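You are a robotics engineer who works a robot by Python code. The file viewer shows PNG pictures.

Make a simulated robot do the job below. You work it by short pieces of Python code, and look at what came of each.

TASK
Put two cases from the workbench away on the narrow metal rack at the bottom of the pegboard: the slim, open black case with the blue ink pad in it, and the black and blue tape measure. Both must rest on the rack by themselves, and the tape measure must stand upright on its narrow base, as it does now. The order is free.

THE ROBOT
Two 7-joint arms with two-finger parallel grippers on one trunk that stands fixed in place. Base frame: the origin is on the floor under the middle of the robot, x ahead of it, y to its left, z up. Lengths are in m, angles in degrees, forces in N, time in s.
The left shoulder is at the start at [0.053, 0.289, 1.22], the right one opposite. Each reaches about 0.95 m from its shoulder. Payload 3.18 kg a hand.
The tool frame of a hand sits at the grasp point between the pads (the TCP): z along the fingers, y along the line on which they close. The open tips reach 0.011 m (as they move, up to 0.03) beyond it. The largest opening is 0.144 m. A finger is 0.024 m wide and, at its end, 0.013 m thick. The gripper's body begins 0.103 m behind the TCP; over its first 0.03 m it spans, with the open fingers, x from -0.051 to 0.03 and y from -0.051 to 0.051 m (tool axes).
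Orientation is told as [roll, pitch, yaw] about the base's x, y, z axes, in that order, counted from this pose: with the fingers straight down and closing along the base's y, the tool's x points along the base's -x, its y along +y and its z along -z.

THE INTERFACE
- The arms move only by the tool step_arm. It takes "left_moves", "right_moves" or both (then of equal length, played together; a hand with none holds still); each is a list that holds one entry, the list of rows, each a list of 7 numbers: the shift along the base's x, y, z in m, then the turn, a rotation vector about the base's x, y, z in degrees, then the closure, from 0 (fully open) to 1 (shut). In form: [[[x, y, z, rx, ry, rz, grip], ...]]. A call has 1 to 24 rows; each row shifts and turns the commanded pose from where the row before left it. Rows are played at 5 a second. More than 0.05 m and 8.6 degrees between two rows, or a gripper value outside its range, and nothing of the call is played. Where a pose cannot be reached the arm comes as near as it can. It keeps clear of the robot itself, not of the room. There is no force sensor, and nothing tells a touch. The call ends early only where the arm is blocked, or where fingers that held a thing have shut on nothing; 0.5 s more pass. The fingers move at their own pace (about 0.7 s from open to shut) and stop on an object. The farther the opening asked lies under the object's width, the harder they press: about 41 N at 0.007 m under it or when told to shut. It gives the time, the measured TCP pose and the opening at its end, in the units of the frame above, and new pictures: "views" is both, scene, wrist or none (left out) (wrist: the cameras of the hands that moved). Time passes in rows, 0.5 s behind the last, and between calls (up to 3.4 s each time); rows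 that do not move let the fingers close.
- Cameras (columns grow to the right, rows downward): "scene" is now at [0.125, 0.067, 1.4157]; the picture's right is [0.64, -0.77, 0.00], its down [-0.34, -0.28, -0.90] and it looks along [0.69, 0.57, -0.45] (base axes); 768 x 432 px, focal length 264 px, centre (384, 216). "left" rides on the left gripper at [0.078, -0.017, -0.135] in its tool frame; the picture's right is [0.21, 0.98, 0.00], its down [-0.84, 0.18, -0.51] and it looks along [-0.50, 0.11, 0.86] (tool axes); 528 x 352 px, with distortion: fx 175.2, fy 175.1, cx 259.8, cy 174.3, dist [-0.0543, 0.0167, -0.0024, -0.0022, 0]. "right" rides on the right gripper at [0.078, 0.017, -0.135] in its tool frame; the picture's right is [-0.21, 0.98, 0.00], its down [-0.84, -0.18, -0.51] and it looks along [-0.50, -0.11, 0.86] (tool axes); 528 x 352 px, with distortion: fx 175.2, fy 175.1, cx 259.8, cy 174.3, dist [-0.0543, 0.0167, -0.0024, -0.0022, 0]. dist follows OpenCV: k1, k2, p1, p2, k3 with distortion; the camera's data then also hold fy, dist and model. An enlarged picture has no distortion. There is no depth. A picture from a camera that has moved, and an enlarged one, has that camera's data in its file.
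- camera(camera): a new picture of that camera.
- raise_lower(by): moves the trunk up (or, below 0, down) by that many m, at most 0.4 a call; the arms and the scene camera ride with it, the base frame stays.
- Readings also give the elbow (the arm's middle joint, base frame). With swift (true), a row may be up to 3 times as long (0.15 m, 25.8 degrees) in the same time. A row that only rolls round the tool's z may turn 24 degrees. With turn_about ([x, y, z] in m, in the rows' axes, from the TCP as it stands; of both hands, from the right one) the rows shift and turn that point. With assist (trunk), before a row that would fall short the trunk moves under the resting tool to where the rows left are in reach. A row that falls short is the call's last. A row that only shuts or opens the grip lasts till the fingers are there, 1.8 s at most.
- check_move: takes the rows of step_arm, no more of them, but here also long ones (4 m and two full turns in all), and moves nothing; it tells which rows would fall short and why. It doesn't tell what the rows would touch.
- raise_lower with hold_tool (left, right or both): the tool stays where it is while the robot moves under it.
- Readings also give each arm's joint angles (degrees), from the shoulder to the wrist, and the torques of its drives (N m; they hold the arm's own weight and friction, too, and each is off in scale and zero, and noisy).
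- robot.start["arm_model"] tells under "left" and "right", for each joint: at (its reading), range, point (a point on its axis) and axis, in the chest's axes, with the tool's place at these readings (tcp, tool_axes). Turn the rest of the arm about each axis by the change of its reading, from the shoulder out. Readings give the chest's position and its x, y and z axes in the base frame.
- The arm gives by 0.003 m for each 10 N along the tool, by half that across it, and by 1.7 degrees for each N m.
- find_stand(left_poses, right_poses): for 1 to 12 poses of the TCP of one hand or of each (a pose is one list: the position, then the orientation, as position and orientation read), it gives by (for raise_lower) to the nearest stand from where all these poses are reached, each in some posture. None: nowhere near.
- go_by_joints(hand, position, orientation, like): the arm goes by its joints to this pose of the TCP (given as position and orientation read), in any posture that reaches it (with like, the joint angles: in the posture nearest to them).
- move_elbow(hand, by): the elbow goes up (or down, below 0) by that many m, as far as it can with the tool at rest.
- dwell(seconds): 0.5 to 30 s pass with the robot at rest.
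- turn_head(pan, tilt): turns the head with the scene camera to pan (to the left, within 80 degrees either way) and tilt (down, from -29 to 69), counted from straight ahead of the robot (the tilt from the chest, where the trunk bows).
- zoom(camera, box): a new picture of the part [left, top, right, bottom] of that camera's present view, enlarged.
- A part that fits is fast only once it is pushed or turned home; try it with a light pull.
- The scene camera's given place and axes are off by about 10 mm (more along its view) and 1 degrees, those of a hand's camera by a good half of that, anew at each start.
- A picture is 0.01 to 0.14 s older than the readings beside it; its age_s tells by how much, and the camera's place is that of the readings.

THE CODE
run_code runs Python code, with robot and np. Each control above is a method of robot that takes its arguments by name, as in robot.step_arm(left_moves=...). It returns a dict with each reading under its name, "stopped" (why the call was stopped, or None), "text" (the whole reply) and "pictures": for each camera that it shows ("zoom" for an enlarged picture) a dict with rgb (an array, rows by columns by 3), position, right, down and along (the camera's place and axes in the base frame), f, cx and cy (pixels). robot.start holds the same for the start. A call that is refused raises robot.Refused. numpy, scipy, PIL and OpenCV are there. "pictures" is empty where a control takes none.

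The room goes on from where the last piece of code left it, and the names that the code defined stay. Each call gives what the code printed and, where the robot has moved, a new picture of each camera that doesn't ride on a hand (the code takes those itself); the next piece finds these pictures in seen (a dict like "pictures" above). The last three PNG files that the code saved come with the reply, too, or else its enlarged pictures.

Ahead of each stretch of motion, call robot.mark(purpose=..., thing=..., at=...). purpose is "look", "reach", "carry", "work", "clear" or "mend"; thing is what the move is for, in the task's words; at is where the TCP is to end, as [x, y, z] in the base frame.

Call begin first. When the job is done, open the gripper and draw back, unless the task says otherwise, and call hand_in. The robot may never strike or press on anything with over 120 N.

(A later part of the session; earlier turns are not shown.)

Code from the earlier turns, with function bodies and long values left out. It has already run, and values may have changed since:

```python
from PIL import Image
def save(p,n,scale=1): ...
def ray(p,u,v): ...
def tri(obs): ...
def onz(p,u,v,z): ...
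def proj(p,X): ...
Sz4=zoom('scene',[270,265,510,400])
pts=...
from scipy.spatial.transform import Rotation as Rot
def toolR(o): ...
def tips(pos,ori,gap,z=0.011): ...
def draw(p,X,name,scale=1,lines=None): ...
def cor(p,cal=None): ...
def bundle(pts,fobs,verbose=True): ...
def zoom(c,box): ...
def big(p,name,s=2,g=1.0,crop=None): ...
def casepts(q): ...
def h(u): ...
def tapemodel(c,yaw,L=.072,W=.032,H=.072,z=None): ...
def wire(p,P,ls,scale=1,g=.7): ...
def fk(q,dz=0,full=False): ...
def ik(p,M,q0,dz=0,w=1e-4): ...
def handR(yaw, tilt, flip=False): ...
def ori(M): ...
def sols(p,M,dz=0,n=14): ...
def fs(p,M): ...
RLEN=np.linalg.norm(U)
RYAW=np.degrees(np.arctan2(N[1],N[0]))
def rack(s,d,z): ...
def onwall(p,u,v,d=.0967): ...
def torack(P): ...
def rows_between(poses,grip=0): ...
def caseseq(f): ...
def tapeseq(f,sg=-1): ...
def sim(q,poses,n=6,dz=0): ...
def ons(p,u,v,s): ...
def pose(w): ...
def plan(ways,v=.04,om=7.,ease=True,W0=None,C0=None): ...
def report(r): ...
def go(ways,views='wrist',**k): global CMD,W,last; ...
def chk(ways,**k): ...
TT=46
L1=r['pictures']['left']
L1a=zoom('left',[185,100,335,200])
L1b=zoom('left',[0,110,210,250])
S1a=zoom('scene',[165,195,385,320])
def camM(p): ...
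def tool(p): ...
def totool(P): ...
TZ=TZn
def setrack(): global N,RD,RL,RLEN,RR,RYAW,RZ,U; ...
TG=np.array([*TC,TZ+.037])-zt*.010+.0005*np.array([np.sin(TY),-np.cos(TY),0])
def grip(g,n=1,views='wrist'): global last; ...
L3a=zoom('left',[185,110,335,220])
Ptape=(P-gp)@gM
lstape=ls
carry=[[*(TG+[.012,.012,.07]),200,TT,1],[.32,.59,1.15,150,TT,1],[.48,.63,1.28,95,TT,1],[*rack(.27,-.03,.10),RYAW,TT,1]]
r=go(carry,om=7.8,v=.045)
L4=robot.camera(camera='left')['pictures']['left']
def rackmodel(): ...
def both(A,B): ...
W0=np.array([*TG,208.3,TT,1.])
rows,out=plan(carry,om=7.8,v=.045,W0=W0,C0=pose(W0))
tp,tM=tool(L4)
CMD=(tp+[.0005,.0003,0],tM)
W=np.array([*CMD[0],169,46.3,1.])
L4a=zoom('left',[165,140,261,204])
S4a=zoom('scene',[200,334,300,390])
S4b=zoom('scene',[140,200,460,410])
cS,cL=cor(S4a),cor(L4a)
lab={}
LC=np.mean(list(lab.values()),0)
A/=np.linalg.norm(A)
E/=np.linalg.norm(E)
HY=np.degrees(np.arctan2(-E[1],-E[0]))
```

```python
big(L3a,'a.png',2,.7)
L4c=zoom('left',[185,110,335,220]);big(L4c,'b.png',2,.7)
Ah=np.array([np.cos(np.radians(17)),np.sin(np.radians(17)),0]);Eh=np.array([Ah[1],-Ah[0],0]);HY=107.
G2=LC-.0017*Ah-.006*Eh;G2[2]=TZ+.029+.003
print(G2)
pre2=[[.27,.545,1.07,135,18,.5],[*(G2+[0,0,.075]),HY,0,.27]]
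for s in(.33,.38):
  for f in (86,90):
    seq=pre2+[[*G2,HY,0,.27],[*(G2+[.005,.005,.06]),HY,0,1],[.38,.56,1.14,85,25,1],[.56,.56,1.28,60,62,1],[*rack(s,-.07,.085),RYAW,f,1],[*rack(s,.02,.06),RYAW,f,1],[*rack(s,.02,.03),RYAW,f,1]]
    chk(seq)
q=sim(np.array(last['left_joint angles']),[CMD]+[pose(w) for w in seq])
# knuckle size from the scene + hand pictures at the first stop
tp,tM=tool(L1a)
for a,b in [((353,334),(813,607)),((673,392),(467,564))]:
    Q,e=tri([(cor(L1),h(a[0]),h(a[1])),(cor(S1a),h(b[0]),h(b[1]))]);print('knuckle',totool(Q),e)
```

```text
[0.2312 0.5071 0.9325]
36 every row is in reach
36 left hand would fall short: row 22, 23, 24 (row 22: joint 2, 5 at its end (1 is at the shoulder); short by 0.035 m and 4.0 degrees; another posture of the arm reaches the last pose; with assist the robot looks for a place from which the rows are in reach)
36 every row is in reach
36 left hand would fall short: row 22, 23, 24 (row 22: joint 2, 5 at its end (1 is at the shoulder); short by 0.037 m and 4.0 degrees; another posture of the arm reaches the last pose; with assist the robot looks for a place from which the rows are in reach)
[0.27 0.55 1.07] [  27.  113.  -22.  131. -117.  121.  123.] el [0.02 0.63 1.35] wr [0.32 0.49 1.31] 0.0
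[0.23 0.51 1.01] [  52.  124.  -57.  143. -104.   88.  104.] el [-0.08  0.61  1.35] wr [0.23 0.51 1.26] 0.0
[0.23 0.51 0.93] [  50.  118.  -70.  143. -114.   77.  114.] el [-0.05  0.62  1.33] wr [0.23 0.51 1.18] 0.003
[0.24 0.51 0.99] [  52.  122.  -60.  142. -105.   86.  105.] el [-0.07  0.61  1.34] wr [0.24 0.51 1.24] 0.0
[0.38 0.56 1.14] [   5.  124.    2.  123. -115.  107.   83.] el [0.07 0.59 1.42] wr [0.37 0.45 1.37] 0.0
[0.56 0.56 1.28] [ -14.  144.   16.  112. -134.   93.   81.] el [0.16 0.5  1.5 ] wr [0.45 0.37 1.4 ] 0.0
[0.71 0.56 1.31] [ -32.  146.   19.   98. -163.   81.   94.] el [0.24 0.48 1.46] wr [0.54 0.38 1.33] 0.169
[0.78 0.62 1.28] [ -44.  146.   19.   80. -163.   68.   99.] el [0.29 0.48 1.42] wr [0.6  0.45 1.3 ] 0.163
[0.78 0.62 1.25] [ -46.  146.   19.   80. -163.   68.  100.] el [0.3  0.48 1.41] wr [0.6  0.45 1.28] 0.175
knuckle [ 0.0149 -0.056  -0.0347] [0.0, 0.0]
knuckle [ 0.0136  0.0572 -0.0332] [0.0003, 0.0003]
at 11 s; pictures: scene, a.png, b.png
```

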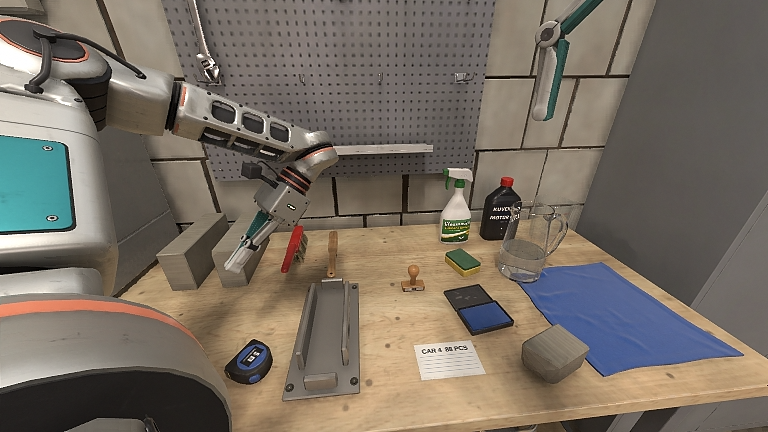

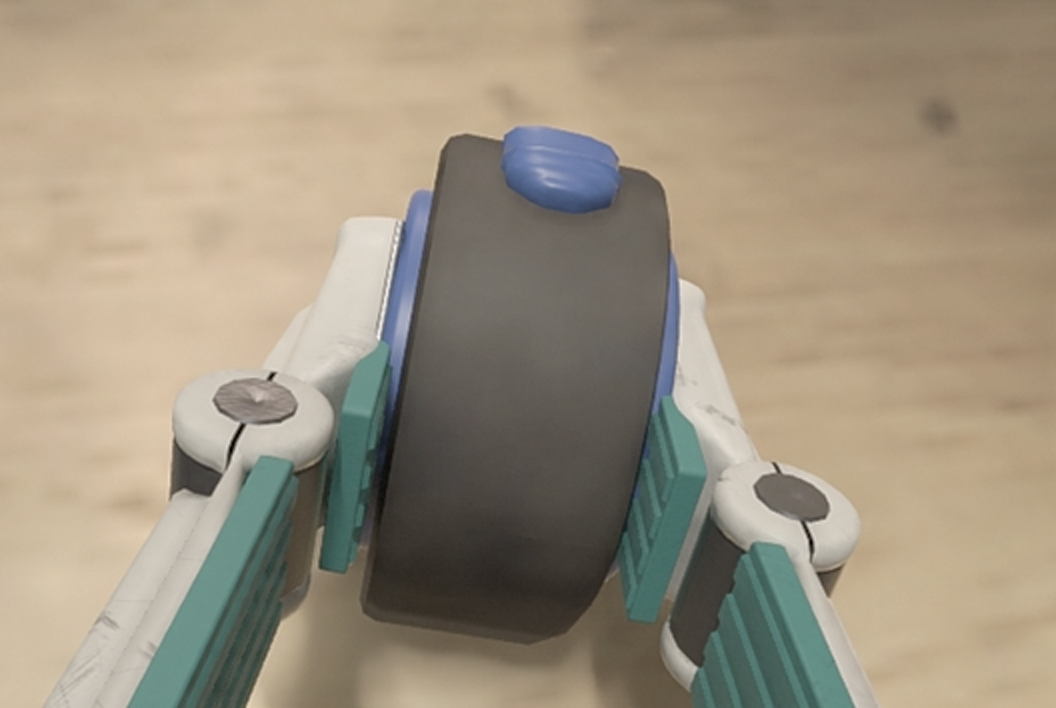

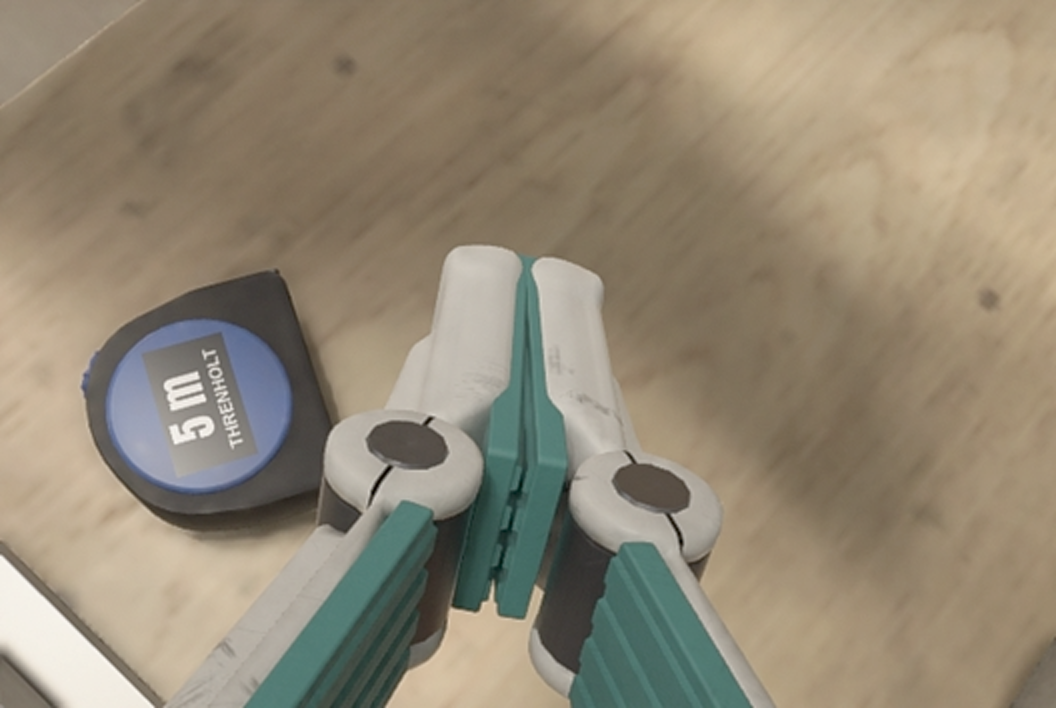

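```python
c4=cor(L4)
print('machine base corner',onz(c4,354,90,TZ),torack(onz(c4,354,90,TZ)))
for u,v in[(385,44),(419,2),(372,48)]: print('machine front',torack(ons(c4,u,v,-.35)))
for u,v in[(231,71),(171,20),(260,52)]: print('cabinet',onz(c4,u,v,0))
def seq2(s,hd,f,d=.018): return pre2+[[*G2,HY,0,.27],[*(G2+[.005,.005,.06]),HY,0,1],[.38,.56,1.14,85,25,1],[.56,.58,1.28,hd+15,62,1],[*rack(s,-.06,.085),hd,f-2,1],[*rack(s,d,.06),hd,f,1],[*rack(s,d,.03),hd,f,1]]
for s in(.26,.32,.38):
    for hd in(45,35,25):
        for f in(88,90):
            rows=rows_between([CMD]+[pose(w) for w in seq2(s,hd,f)]);print(s,hd,f,robot.check_move(left_moves=[rows])['text'][:150])
```

```text
machine base corner [-0.0136  0.8821  0.9005] [-0.3628 -0.3549 -0.323 ]
machine front [-0.35   -0.3716 -0.1927]
machine front [-0.35   -0.3738 -0.1226]
machine front [-0.35   -0.3878 -0.2125]
cabinet [-0.9522  0.5319  0.    ]
cabinet [-1.4928 -0.0209  0.    ]
cabinet [-1.2081  0.8025  0.    ]
0.26 45 88 left hand would fall short: row 7, 8, 9 (row 7: joint 2, 5 at its end (1 is at the shoulder); short by 0.003 m and 1.0 degrees; another posture of the
0.26 45 90 left hand would fall short: row 7, 8, 9 (row 7: joint 2, 5 at its end (1 is at the shoulder); short by 0.009 m and 3.0 degrees; another posture of the
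0.26 35 88 left hand would fall short: row 7, 8, 9 (row 7: joint 5 at its end (1 is at the shoulder); short by 0.023 m and 6.0 degrees; another posture of the ar
0.26 35 90 left hand would fall short: row 7, 8, 9 (row 7: joint 2, 5 at its end (1 is at the shoulder); short by 0.027 m and 8.0 degrees; another posture of the
0.26 25 88 left hand would fall short: row 7, 8, 9 (row 7: joint 5 at its end (1 is at the shoulder); short by 0.028 m and 7.0 degrees; another posture of the ar
0.26 25 90 left hand would fall short: row 7, 8, 9 (row 7: joint 5 at its end (1 is at the shoulder); short by 0.036 m and 10.0 degrees; another posture of the a
0.32 45 88 left hand would fall short: row 9 (row 9: joint 2, 5 at its end (1 is at the shoulder); short by 0.031 m and 1.0 degrees; another posture of the arm r
0.32 45 90 left hand would fall short: row 7, 8, 9 (row 7: joint 2, 5 at its end (1 is at the shoulder); short by 0.006 m and 2.0 degrees; another posture of the
0.32 35 88 left hand would fall short: row 7, 8, 9 (row 7: joint 2, 5 at its end (1 is at the shoulder); short by 0.017 m and 4.0 degrees; another posture of the
0.32 35 90 left hand would fall short: row 7, 8, 9 (row 7: joint 2, 5 at its end (1 is at the shoulder); short by 0.024 m and 6.0 degrees; another posture of the
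0.32 25 88 left hand would fall short: row 7, 8, 9 (row 7: joint 5 at its end (1 is at the shoulder); short by 0.034 m and 7.0 degrees; another posture of the ar
0.32 25 90 left hand would fall short: row 7, 8, 9 (row 7: joint 5 at its end (1 is at the shoulder); short by 0.04 m and 9.0 degrees; another posture of the arm
0.38 45 88 left hand would fall short: row 9 (row 9: joint 2, 5 at its end (1 is at the shoulder); short by 0.021 m and 1.0 degrees; another posture of the arm r
0.38 45 90 left hand would fall short: row 7, 8, 9 (row 7: joint 2, 5 at its end (1 is at the shoulder); short by 0.006 m and 2.0 degrees; another posture of the
0.38 35 88 left hand would fall short: row 7, 8, 9 (row 7: joint 2, 5 at its end (1 is at the shoulder); short by 0.005 m and 1.0 degrees; another posture of the
0.38 35 90 left hand would fall short: row 7, 8, 9 (row 7: joint 2, 5 at its end (1 is at the shoulder); short by 0.018 m and 4.0 degrees; another posture of the
0.38 25 88 left hand would fall short: row 7, 8, 9 (row 7: joint 5 at its end (1 is at the shoulder); short by 0.037 m and 6.0 degrees; another posture of the ar
0.38 25 90 left hand would fall short: row 7, 8, 9 (row 7: joint 5 at its end (1 is at the shoulder); short by 0.042 m and 8.0 degrees; another posture of the ar
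at 11 s; pictures: scene
```

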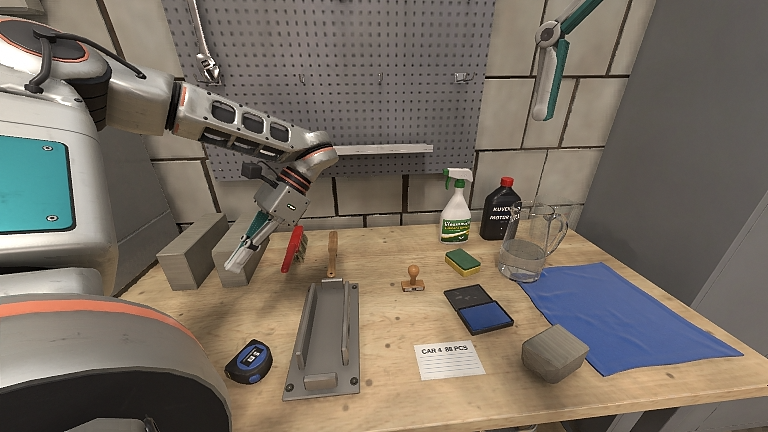

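```python
for s in(.06,.26,.32,.38,.43):
    for hd in(45,50,55,60):
        for f in(88,90):
            rows=rows_between([CMD]+[pose(w) for w in seq2(s,hd,f,.025)]);print(s,hd,f,robot.check_move(left_moves=[rows])['text'][:130])
for s,hd in((.32,45),(.32,55)):
    print(s,hd)
    for q in sols(rack(s,.025,.03),handR(hd,89,1),n=20): print(np.round(q),np.round(fk(q,0,True)[2][3],2))
```

```text
0.06 45 88 left hand would fall short: row 7, 8, 9 (row 7: joint 5 at its end (1 is at the shoulder); short by 0.057 m and 8.0 degrees; anoth
0.06 45 90 left hand would fall short: row 7, 8, 9 (row 7: joint 2, 5 at its end (1 is at the shoulder); short by 0.067 m and 9.0 degrees; an
0.06 50 88 left hand would fall short: row 7, 8, 9 (row 7: joint 2, 5 at its end (1 is at the shoulder); short by 0.043 m and 6.0 degrees; an
0.06 50 90 left hand would fall short: row 7, 8, 9 (row 7: joint 2, 5 at its end (1 is at the shoulder); short by 0.054 m and 7.0 degrees; an
0.06 55 88 left hand would fall short: row 7, 8, 9 (row 7: joint 2, 5 at its end (1 is at the shoulder); short by 0.028 m and 4.0 degrees; an
0.06 55 90 left hand would fall short: row 7, 8, 9 (row 7: joint 2, 5 at its end (1 is at the shoulder); short by 0.038 m and 6.0 degrees; an
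0.06 60 88 left hand would fall short: row 7, 8, 9 (row 7: joint 2, 5 at its end (1 is at the shoulder); short by 0.011 m and 2.0 degrees; an
0.06 60 90 left hand would fall short: row 7, 8, 9 (row 7: joint 2, 5 at its end (1 is at the shoulder); short by 0.022 m and 4.0 degrees; an
0.26 45 88 left hand would fall short: row 7, 8, 9 (row 7: joint 2, 5 at its end (1 is at the shoulder); short by 0.003 m and 1.0 degrees; an
0.26 45 90 left hand would fall short: row 7, 8, 9 (row 7: joint 2, 5 at its end (1 is at the shoulder); short by 0.009 m and 3.0 degrees; an
0.26 50 88 left hand would fall short: row 9 (row 9: joint 2, 5 at its end (1 is at the shoulder); short by 0.022 m and 1.0 degrees; another 
0.26 50 90 left hand would fall short: row 7, 8, 9 (row 7: joint 2, 5 at its end (1 is at the shoulder); short by 0.004 m and 2.0 degrees; an
0.26 55 88 every row is in reach
0.26 55 90 left hand would fall short: row 9 (row 9: joint 2, 5 at its end (1 is at the shoulder); short by 0.012 m and 1.0 degrees; another 
0.26 60 88 every row is in reach
0.26 60 90 every row is in reach
0.32 45 88 left hand would fall short: row 9 (row 9: joint 2, 5 at its end (1 is at the shoulder); short by 0.031 m and 1.0 degrees; another 
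0.32 45 90 left hand would fall short: row 7, 8, 9 (row 7: joint 2, 5 at its end (1 is at the shoulder); short by 0.006 m and 2.0 degrees; an
0.32 50 88 every row is in reach
0.32 50 90 left hand would fall short: row 9 (row 9: joint 2, 5 at its end (1 is at the shoulder); short by 0.033 m and 1.0 degrees; another 
0.32 55 88 every row is in reach
0.32 55 90 left hand would fall short: row 9 (row 9: joint 2, 5 at its end (1 is at the shoulder); short by 0.012 m and 1.0 degrees; another 
0.32 60 88 every row is in reach
0.32 60 90 left hand would fall short: row 9 (row 9: joint 2, 5 at its end (1 is at the shoulder); short by 0.022 m and 1.0 degrees; another 
0.38 45 88 left hand would fall short: row 9 (row 9: joint 2, 5 at its end (1 is at the shoulder); short by 0.012 m and 1.0 degrees; another 
0.38 45 90 left hand would fall short: row 7, 8, 9 (row 7: joint 2, 5 at its end (1 is at the shoulder); short by 0.006 m and 2.0 degrees; an
0.38 50 88 left hand would fall short: row 9 (row 9: joint 2, 5 at its end (1 is at the shoulder); short by 0.012 m and 1.0 degrees; another 
0.38 50 90 left hand would fall short: row 7, 8, 9 (row 7: joint 2, 5 at its end (1 is at the shoulder); short by 0.009 m and 2.0 degrees; an
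0.38 55 88 left hand would fall short: row 9 (row 9: joint 2, 5 at its end (1 is at the shoulder); short by 0.032 m and 1.0 degrees; another 
0.38 55 90 left hand would fall short: row 7, 8, 9 (row 7: joint 2, 5 at its end (1 is at the shoulder); short by 0.017 m and 3.0 degrees; an
0.38 60 88 left hand would fall short: row 7, 8, 9 (row 7: joint 2, 5 at its end (1 is at the shoulder); short by 0.021 m and 4.0 degrees; an
0.38 60 90 left hand would fall short: row 7, 8, 9 (row 7: joint 2, 5 at its end (1 is at the shoulder); short by 0.032 m and 6.0 degrees; an
0.43 45 88 left hand would fall short: row 8, 9 (row 8: joint 2, 5 at its end (1 is at the shoulder); short by 0.032 m and 2.0 degrees; anoth
0.43 45 90 left hand would fall short: row 7, 8, 9 (row 7: joint 2, 5 at its end (1 is at the shoulder); short by 0.02 m and 3.0 degrees; ano
0.43 50 88 left hand would fall short: row 7, 8, 9 (row 7: joint 2, 5 at its end (1 is at the shoulder); short by 0.019 m and 3.0 degrees; an
0.43 50 90 left hand would fall short: row 7, 8, 9 (row 7: joint 2, 5 at its end (1 is at the shoulder); short by 0.031 m and 5.0 degrees; an
0.43 55 88 left hand would fall short: row 7, 8, 9 (row 7: joint 2, 5 at its end (1 is at the shoulder); short by 0.04 m and 6.0 degrees; ano
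0.43 55 90 left hand would fall short: row 7, 8, 9 (row 7: joint 2, 5 at its end (1 is at the shoulder); short by 0.051 m and 8.0 degrees; an
0.43 60 88 left hand would fall short: row 7, 8, 9 (row 7: joint 2, 5 at its end (1 is at the shoulder); short by 0.066 m and 9.0 degrees; an
0.43 60 90 left hand would fall short: row 7, 8, 9 (row 7: joint 2, 5 at its end (1 is at the shoulder); short by 0.073 m and 11.0 degrees; a
0.32 45
[  54.   49.  -25.   88.   10.  -80. -102.] [0.27 0.55 1.09]
[ 88.  63. -81.  88. 159.  83.  58.] [0.24 0.6  1.22]
[ 53.  45. -20.  88. 143.  79.  29.] [0.28 0.54 1.08]
[ 77. -16.  65.  88. -20. -34. 146.] [0.4  0.21 1.15]
[  49.   32.   -3.   88.   -2.  -73. -124.] [0.3  0.48 1.04]
[ 59.  54. -36.  88.  14. -81. -95.] [0.26 0.57 1.12]
[  51.   17.   14.   88.  -12.  -64. -144.] [0.34 0.4  1.02]
[  50.   37.   -9.   88.    1.  -75. -118.] [0.29 0.5  1.05]
[ 58.  52. -33.  88.  13. -81. -97.] [0.26 0.57 1.11]
[  56.    3.   29.   88.  -19.  -54. -165.] [0.37 0.33 1.04]
[131.  -0. 146.  88.  44. -42.  10.] [0.34 0.3  1.44]
[ 76.  61. -63.  88.  22. -83. -81.] [0.25 0.59 1.18]
[ 52.  12.  19.  88. 133.  61.  -4.] [0.35 0.38 1.02]
[ 120.  -13.  126.   88. -163.   31. -158.] [0.38 0.24 1.38]
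[ 73. -14.  58.  88. 139.  37. -43.] [0.4  0.23 1.13]
[ 58.  52. -32.  88. 147.  81.  37.] [0.26 0.57 1.11]
[ 71.  60. -55.  88.  20. -82. -85.] [0.25 0.59 1.17]
[  49.   31.   -1.   88.   -3.  -72. -126.] [0.31 0.47 1.04]
0.32 55
[  55.   35.  -15.   82.   -6.  -84. -107.] [0.32 0.49 1.07]
[ 98.  57. -95.  82. 156.  96.  59.] [0.28 0.58 1.25]
[ 54.  31. -10.  82. 123.  82.  22.] [0.32 0.47 1.06]
[ 81. -19.  69.  82. -58. -20. 171.] [0.4  0.2  1.17]
[  54.   28.   -7.   82.  -13.  -80. -115.] [0.33 0.46 1.05]
[ 63.  47. -38.  82.  10. -92. -90.] [0.3  0.54 1.12]
[  55.   11.   14.   82.  -30.  -65. -136.] [0.36 0.37 1.04]
[  54.   30.   -9.   82.  -10.  -81. -112.] [0.32 0.47 1.06]
[ 60.  43. -30.  82.   5. -90. -95.] [0.3  0.53 1.1 ]
[ 55.   9.  17.  82. 114.  62.   8.] [0.36 0.36 1.04]
[128.  -3. 146.  82.  71. -41. -11.] [0.36 0.28 1.42]
[ 66.  49. -43.  82.  13. -93. -86.] [0.29 0.55 1.13]
[ 54.  15.  10.  82. 116.  68.  11.] [0.35 0.39 1.04]
[  70.  -13.   51.   82.  -54.  -34. -171.] [0.4  0.23 1.11]
[ 65.  -8.  42.  82. 109.  41.  -4.] [0.39 0.26 1.09]
[ 56.  37. -19.  82. 127.  86.  26.] [0.31 0.5  1.08]
[ 70.  52. -51.  82.  17. -94. -82.] [0.29 0.56 1.15]
[  54.   18.    7.   82.  -24.  -71. -128.] [0.35 0.4  1.04]
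at 11 s; pictures: scene
```

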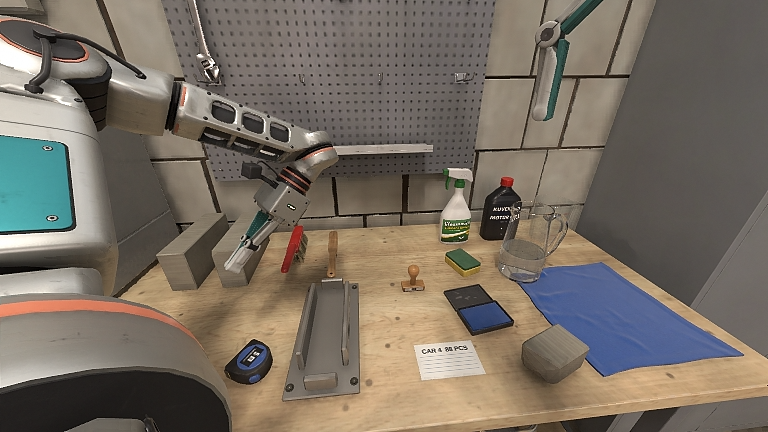

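```python
TAU=1.5
def G2f():
    G=LC-.0017*Ah-.004*Eh;G[2]=TZ+.016
    return G-handR(HY,TAU,1)[:,2]*.0165
G2=G2f();print(G2)
pre2=[[.265,.54,1.065,135,20,.45],[*(G2+[0,0,.06]),HY,TAU,.29]]
full=pre2+[[*G2,HY,TAU,.29],[*(G2+[.008,.008,.06]),HY,TAU,1],[.38,.57,1.14,88,25,1],[.56,.59,1.28,66,62,1],[*rack(.29,-.06,.085),54,85,1],[*rack(.29,.025,.06),54,87,1],[*rack(.29,.025,.026),54,87,1]]
chk(full)
t=robot.check_move(left_moves=[rows_between([CMD]+[pose(w) for w in full])])['text'];print(t)
if 'every row' in t:
    robot.mark(purpose='mend',thing='black and blue tape measure',at=[float(x) for x in G2])
    r=go(pre2,om=7.5)
    L5=zoom('left',[185,110,335,220]);print(tool(L5)[0]-CMD[0],ori(tool(L5)[1]))
    prof=np.array([(.033,-.035),(.034,-.02),(.0337,-.008),(.0315,.007),(.0267,.0175),(.018,.025),(.0034,.0315),(-.0113,.031),(-.0245,.0245),(-.031,.015),(-.0342,.005),(-.037,-.007),(-.0377,-.027),(-.036,-.035)])
    def lying():
        n=len(prof);c=np.array([LC[0],LC[1],TZ])
        return np.array([c+Ah*a+Eh*e+[0,0,z] for z in(.002,.028) for a,e in prof]),[(k*n+i,k*n+(i+1)%n) for k in(0,1) for i in range(n)]+[(0,n),(n-1,2*n-1)]
    Image.fromarray(wire(L5,*lying(),2)).save('a.png')
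```

```text
[0.232  0.5047 0.933 ]
34 every row is in reach
every row is in reach
t 13.6 stopped None pos [0.2312, 0.5043, 0.9919] ori [0.0, 1.6, -72.8] gap 0.1011 
 q [52.1, 121.7, -58.9, 144.0, -107.9, 87.8, 108.2] tq [0.86, 10.8, 7.43, -0.31, -0.1, 0.07, 0.05] el [-0.0671, 0.6118, 1.3417]
 err [-0.0008 -0.0004 -0.0011] [0.0956 0.0294 0.2   ]
[ 0.0003 -0.0011 -0.001 ] [  0.225    1.6682 -72.7702]
at 14 s; pictures: scene, a.png
```

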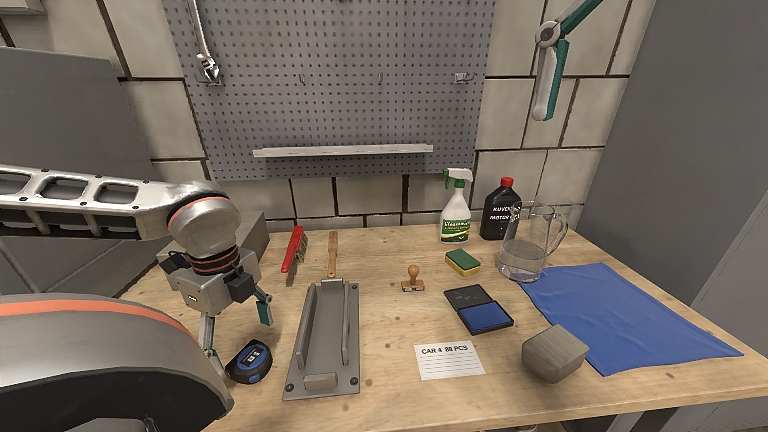

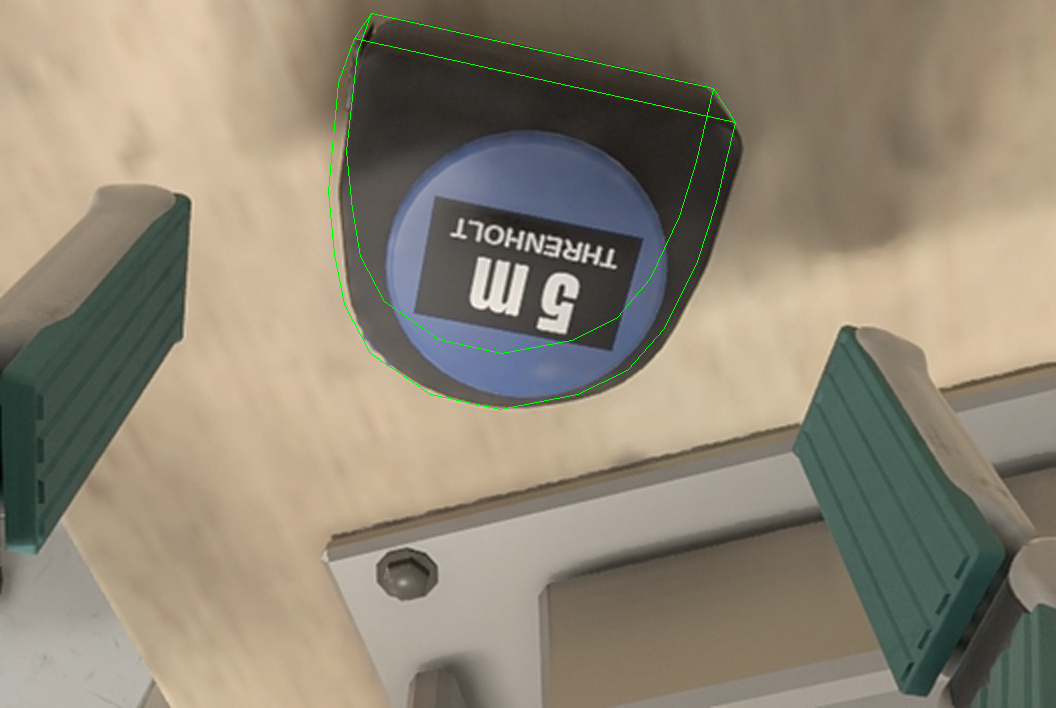

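```python
for n,a,b,c in [('lab1',(603,441),(523,239),(435,196)),('lab2',(746,509),(386,275),(414,313)),('lab3',(986,243),(446,489),(613,351)),('lab4',(849,184),(585,447),(644,239))]:
    pts[n]=[(S4a,h(a[0]),h(a[1])),(L4a,h(b[0]),h(b[1])),(L5,h(c[0]),h(c[1]))]
    print(tri([(cor(p),u,v) for p,u,v in pts[n]]),onz(cor(L5),h(c[0]),h(c[1]),LC[2]))
G2=G2+.001*Ah+[0,0,.0005]
r=go([[*G2,HY,TAU,.33]],v=.02)
if not r['stopped'] and np.linalg.norm(tool(r['pictures']['left'])[0]-G2)<.004:
    r=grip(1.0)
L6=zoom('left',[185,110,335,220]);print(tool(L6)[0]-CMD[0],ori(tool(L6)[1]))
Image.fromarray(wire(L6,*lying(),2)).save('a.png')
S6=zoom('scene',[170,300,330,390]);big(S6,'b.png',1,.7)
```

```text
(array([0.2132, 0.5076, 0.9325]), [0.0007, 0.0008, 0.0014]) [0.2146 0.5076 0.9322]
(array([0.2201, 0.4849, 0.9326]), [0.0007, 0.0009, 0.0014]) [0.2216 0.485  0.9322]
(array([0.2576, 0.4965, 0.9328]), [0.0009, 0.0007, 0.0015]) [0.2593 0.4966 0.9322]
(array([0.2506, 0.519 , 0.9327]), [0.001, 0.0007, 0.0015]) [0.2523 0.5191 0.9322]
t 14.9 stopped None pos [0.2323, 0.5039, 0.9346] ori [-0.1, 1.5, -73.2] gap 0.097 
 q [50.1, 117.1, -69.0, 143.6, -116.3, 80.2, 114.7] tq [0.74, 10.85, 7.23, 1.38, -0.28, 0.1, 0.11] el [-0.0453, 0.6279, 1.3207]
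 err [-0.0006 -0.0011  0.0011] [-0.0291  0.0956 -0.1974]
t 16.0 stopped None pos [0.2325, 0.5038, 0.9346] ori [0.1, 1.6, -73.2] gap 0.0718 
 q [50.1, 117.2, -69.0, 143.7, -116.5, 80.1, 114.9] tq [1.26, 11.17, 7.52, 1.24, -0.29, 0.1, 0.14] el [-0.0453, 0.6279, 1.3207]
 err [-0.0004 -0.0012  0.0011] [ 0.1247 -0.0666 -0.2027]
[ 0.0004 -0.0019 -0.0012] [  0.1298   1.7554 -73.2117]
at 16 s; pictures: scene, a.png, b.png
```

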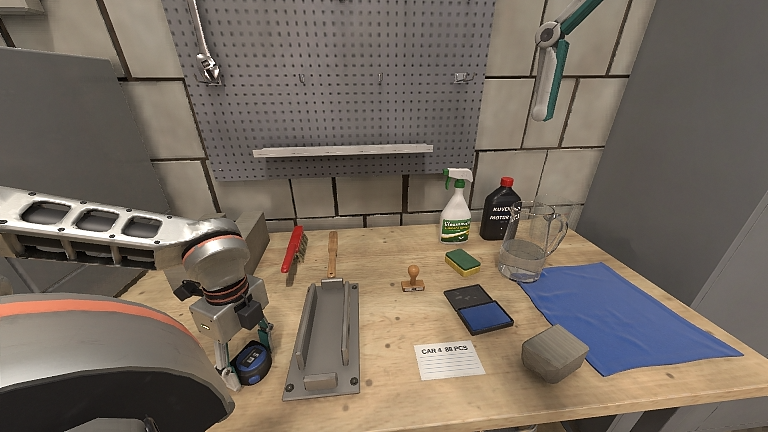

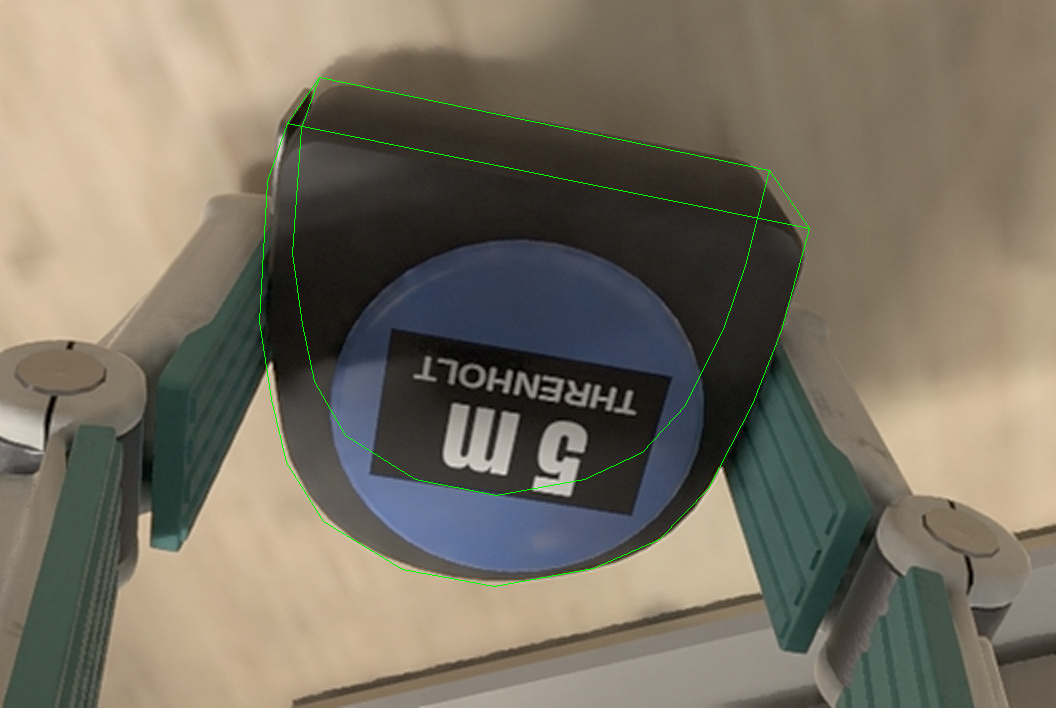

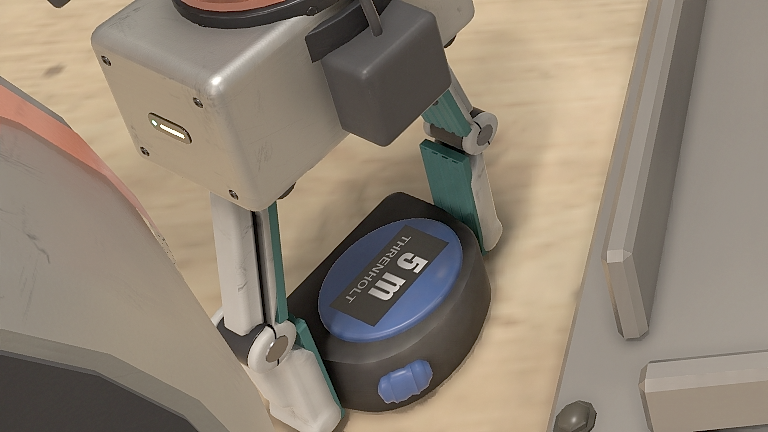

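```python
def pose(w): return np.array(w[:3]),handR(w[3],w[4],w[6])
W=np.r_[W,1.]
gp,gM=tool(L6)
Pl,lstape=lying();Ptape=(Pl-gp)@gM;up_t=Eh@gM;base_t=(np.array([LC[0],LC[1],TZ+.015])-.035*Eh-.0017*Ah-gp)@gM
print('up in tool',up_t,'base centre in tool',base_t,' up at rack',handR(54,87,0)@up_t)
lift=[[*(G2+[.004,.004,.045]),HY,TAU,1,.97],[*(G2+[.04,.035,.11]),100,5,1,.68]]
carry=[[.39,.58,1.15,86,26,1,.38],[.56,.60,1.28,66,62,1,.1],[*rack(.29,-.06,.085),54,85,1,0]]
fin=[[*rack(.29,.025,.06),54,87,1,0],[*rack(.29,.025,.028),54,87,1,0]]
chk(lift,v=.022,om=7);chk(lift+carry+fin)
print(robot.check_move(left_moves=[rows_between([CMD]+[pose(w) for w in lift+carry+fin],1)])['text'])
print(len(plan(carry,om=7.8,W0=np.array(lift[-1]),C0=pose(lift[-1]))[0]))
q=sim(np.array(last['left_joint angles']),[CMD]+[pose(w) for w in lift+carry+fin])
```

```text
up in tool [-0.9995  0.0038 -0.0306] base centre in tool [ 0.0328 -0.001   0.0178]  up at rack [0.0097 0.0198 0.9998]
12 every row is in reach
40 every row is in reach
every row is in reach
25
[0.24 0.51 0.98] [  51.  120.  -61.  143. -110.   86.  103.] el [-0.06  0.62  1.33] wr [0.24 0.5  1.23] 0.013
[0.27 0.54 1.04] [  42.  120.  -42.  135. -104.   95.   37.] el [-0.04  0.61  1.36] wr [0.28 0.52 1.29] 0.0
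[0.39 0.58 1.15] [   4.  131.   -3.  120. -107.   98.  -28.] el [0.07 0.56 1.46] wr [0.38 0.47 1.38] 0.0
[0.56 0.6  1.28] [ -15.  146.   11.  107. -131.   91.  -80.] el [0.16 0.49 1.51] wr [0.47 0.4  1.4 ] 0.0
[0.66 0.63 1.31] [ -25.  146.    8.  102. -161.   83.  -83.] el [0.21 0.49 1.48] wr [0.51 0.43 1.33] 0.0
[0.72 0.69 1.28] [ -38.  144.   11.   85. -163.   74.  -80.] el [0.26 0.5  1.43] wr [0.57 0.49 1.3 ] 0.0
[0.72 0.69 1.25] [ -40.  146.    7.   86. -163.   73.  -74.] el [0.27 0.49 1.43] wr [0.57 0.49 1.27] 0.009
at 16 s; pictures: scene
```

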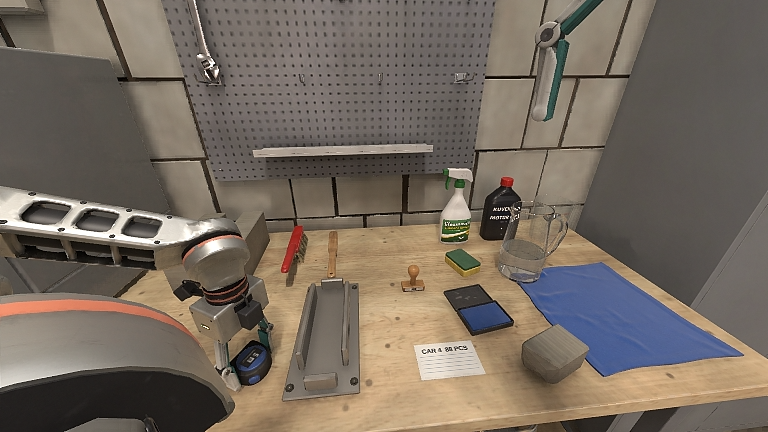

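```python
robot.mark(purpose='carry',thing='black and blue tape measure',at=[float(x) for x in rack(.29,.025,.033)])
lift=[[*(G2+[.004,.004,.045]),HY,TAU,1,.97],[*(G2+[.04,.035,.11]),100,5,1,.62]]
r=go(lift,v=.022,om=7)
L7=zoom('left',[185,110,335,220]);tp,tM=tool(L7);print(tp-CMD[0])
Image.fromarray(wire(L7,Ptape@tM.T+tp,lstape,2)).save('a.png')
```

```text
t 19.4 stopped None pos [0.273, 0.538, 1.0444] ori [-4.7, 2.0, -148.3] gap 0.0718 
 q [41.5, 120.8, -41.8, 134.7, -104.2, 94.7, 26.1] tq [3.03, 13.34, 9.03, -2.52, -0.26, 0.01, 0.06] el [-0.0398, 0.6119, 1.3622]
 err [ 0.0001 -0.002   0.0009] [ 0.1267 -0.1115  0.1763]
[-0.0012 -0.0035 -0.0007]
at 19 s; pictures: scene, a.png
```

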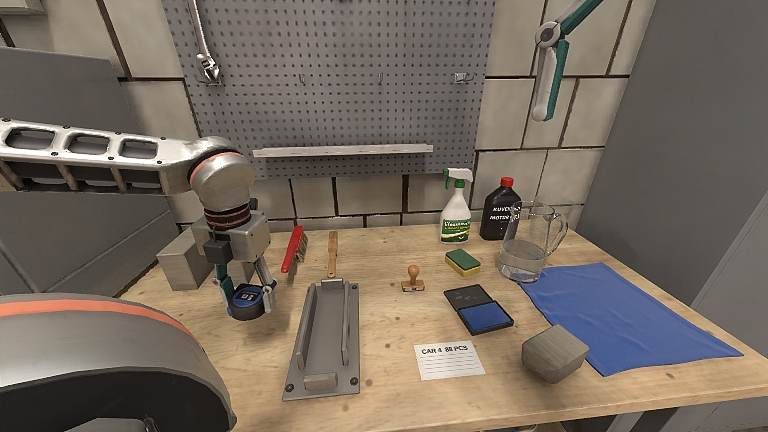

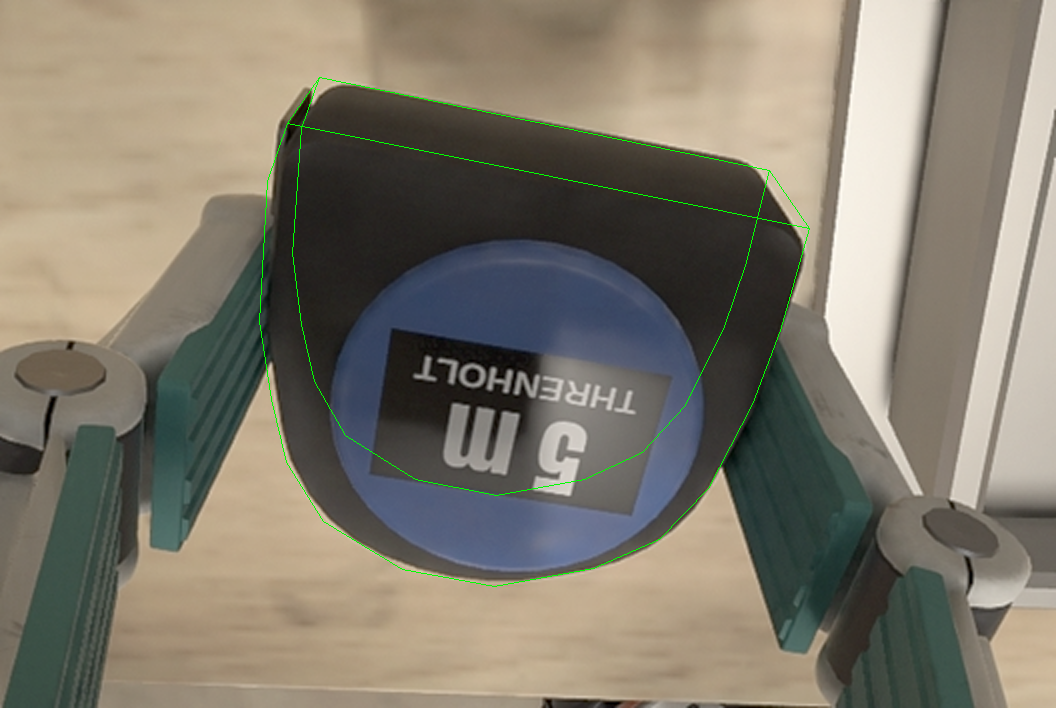

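```python
carry=[[.39,.58,1.15,86,26,1,.35],[.56,.60,1.28,66,62,1,.1],[*rack(.29,-.05,.085),54,85,1,0]]
chk(carry,om=7.8)
r=go(carry,om=7.8)
L8=robot.camera(camera='left')['pictures']['left'];L8['cam']='L'
tp,tM=tool(L8);print(tp-CMD[0],ori(tM),r['chest position'])
Image.fromarray(wire(L8,*both(rackmodel(),(Ptape@tM.T+tp,lstape)),2)).save('a.png');big(L8,'b.png',2)
S8=zoom('scene',[240,80,450,198]);Image.fromarray(wire(S8,*both(rackmodel(),(Ptape@tM.T+tp,lstape)),2)).save('c.png')
```

```text
23 every row is in reach
t 24.6 stopped None pos [0.6641, 0.6362, 1.3097] ori [-0.3, -85.0, 54.1] gap 0.0718 
 q [-27.0, 142.4, 11.9, 99.8, -163.3, 84.5, -87.2] tq [17.59, 11.95, 7.55, -6.89, -1.81, 0.3, 0.08] el [0.214, 0.5041, 1.4661]
 err [ 0.0005 -0.0003  0.0012] [-0.0154 -0.0212 -0.1989]
[-0.0006 -0.001  -0.0009] [  0.3913 -85.0313  53.5737] [0.0321, 0.0007, 1.2205]
at 25 s; pictures: scene, a.png, b.png, c.png
```

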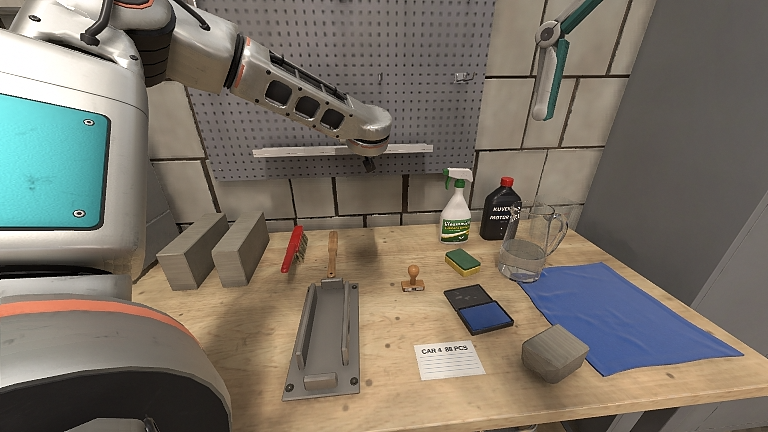

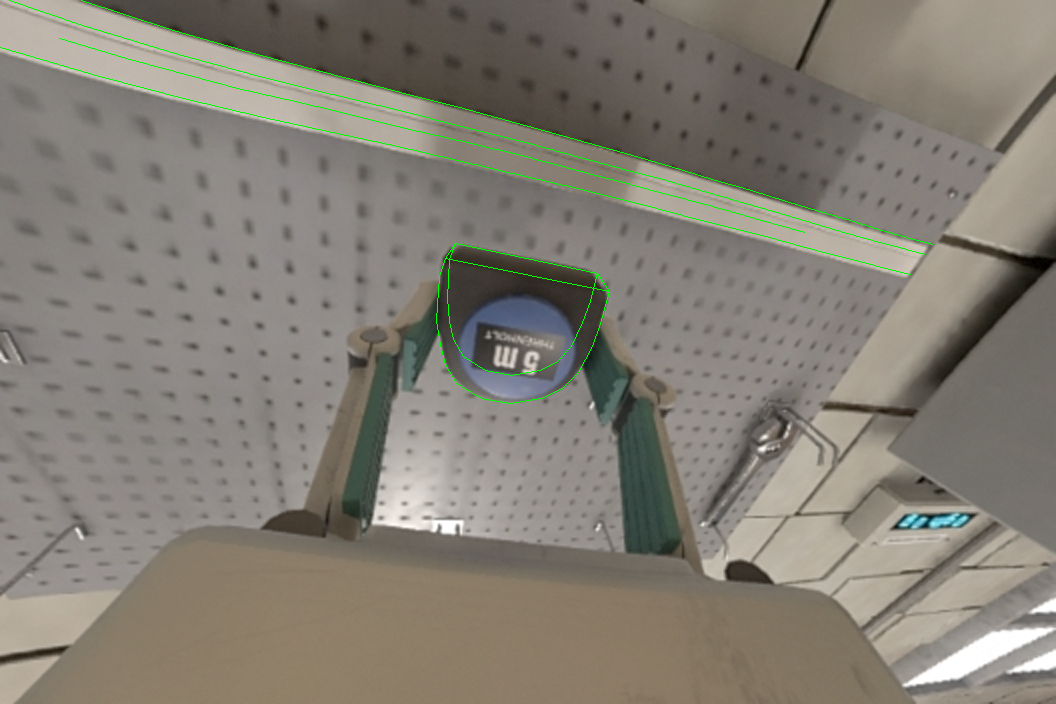

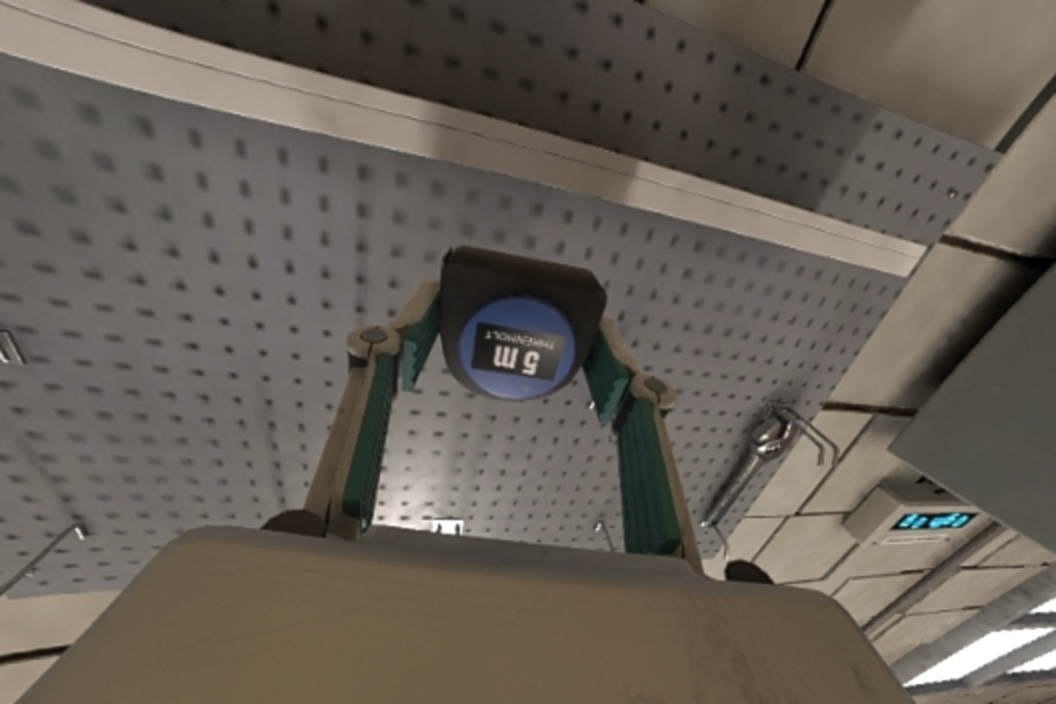

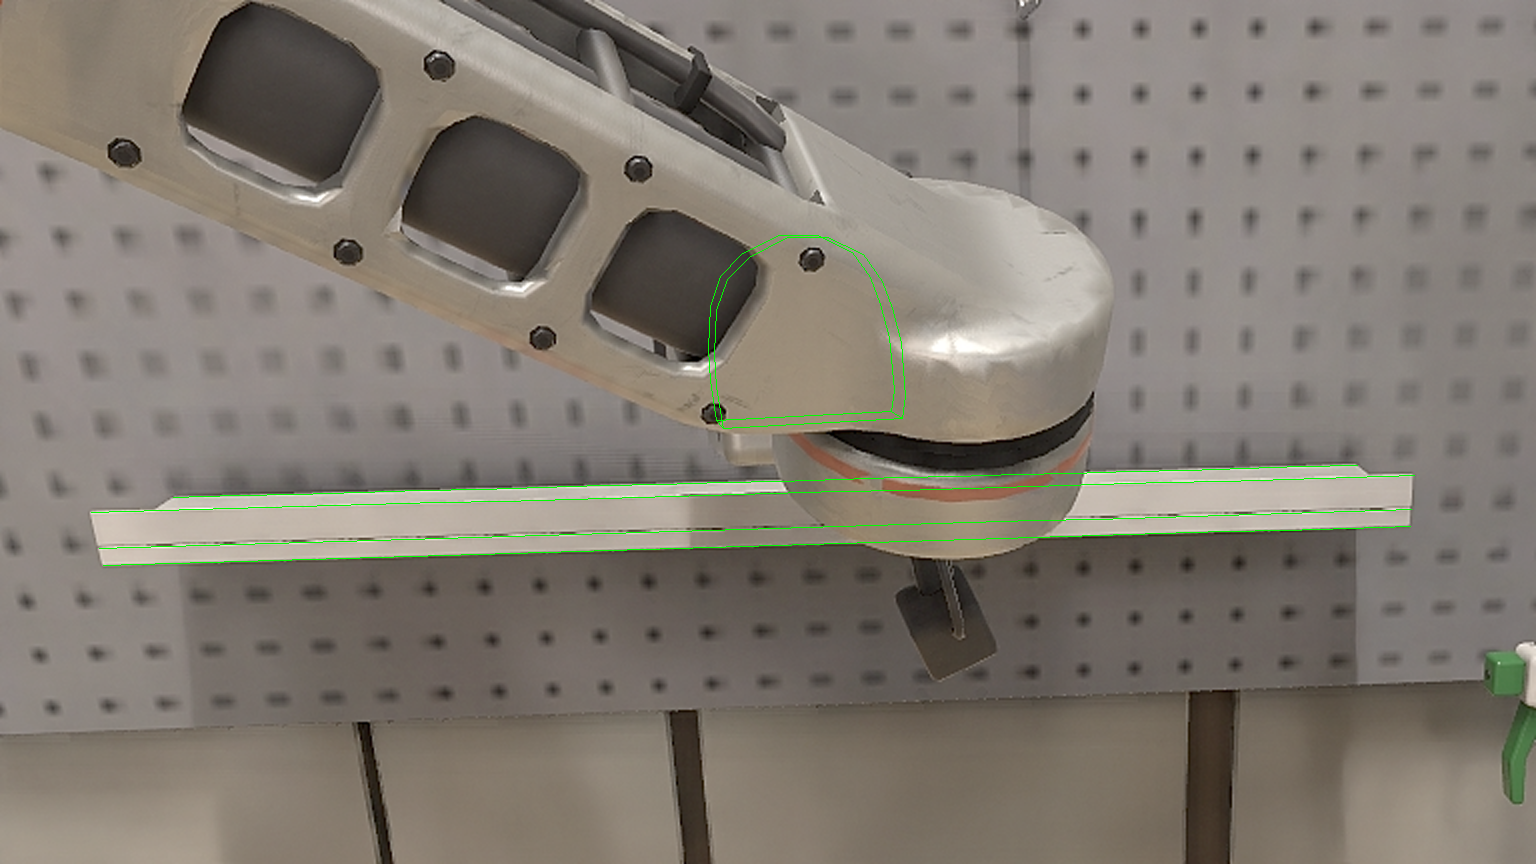

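```python
L8a=zoom('left',[410,100,494,156]);L8b=zoom('left',[215,35,335,115])
big(L8a,'a.png',2);Image.fromarray(wire(L8a,*rackmodel(),2)).save('b.png');Image.fromarray(wire(L8b,*rackmodel(),2)).save('c.png')
```

```text
at 25 s; pictures: a.png, b.png, c.png
```

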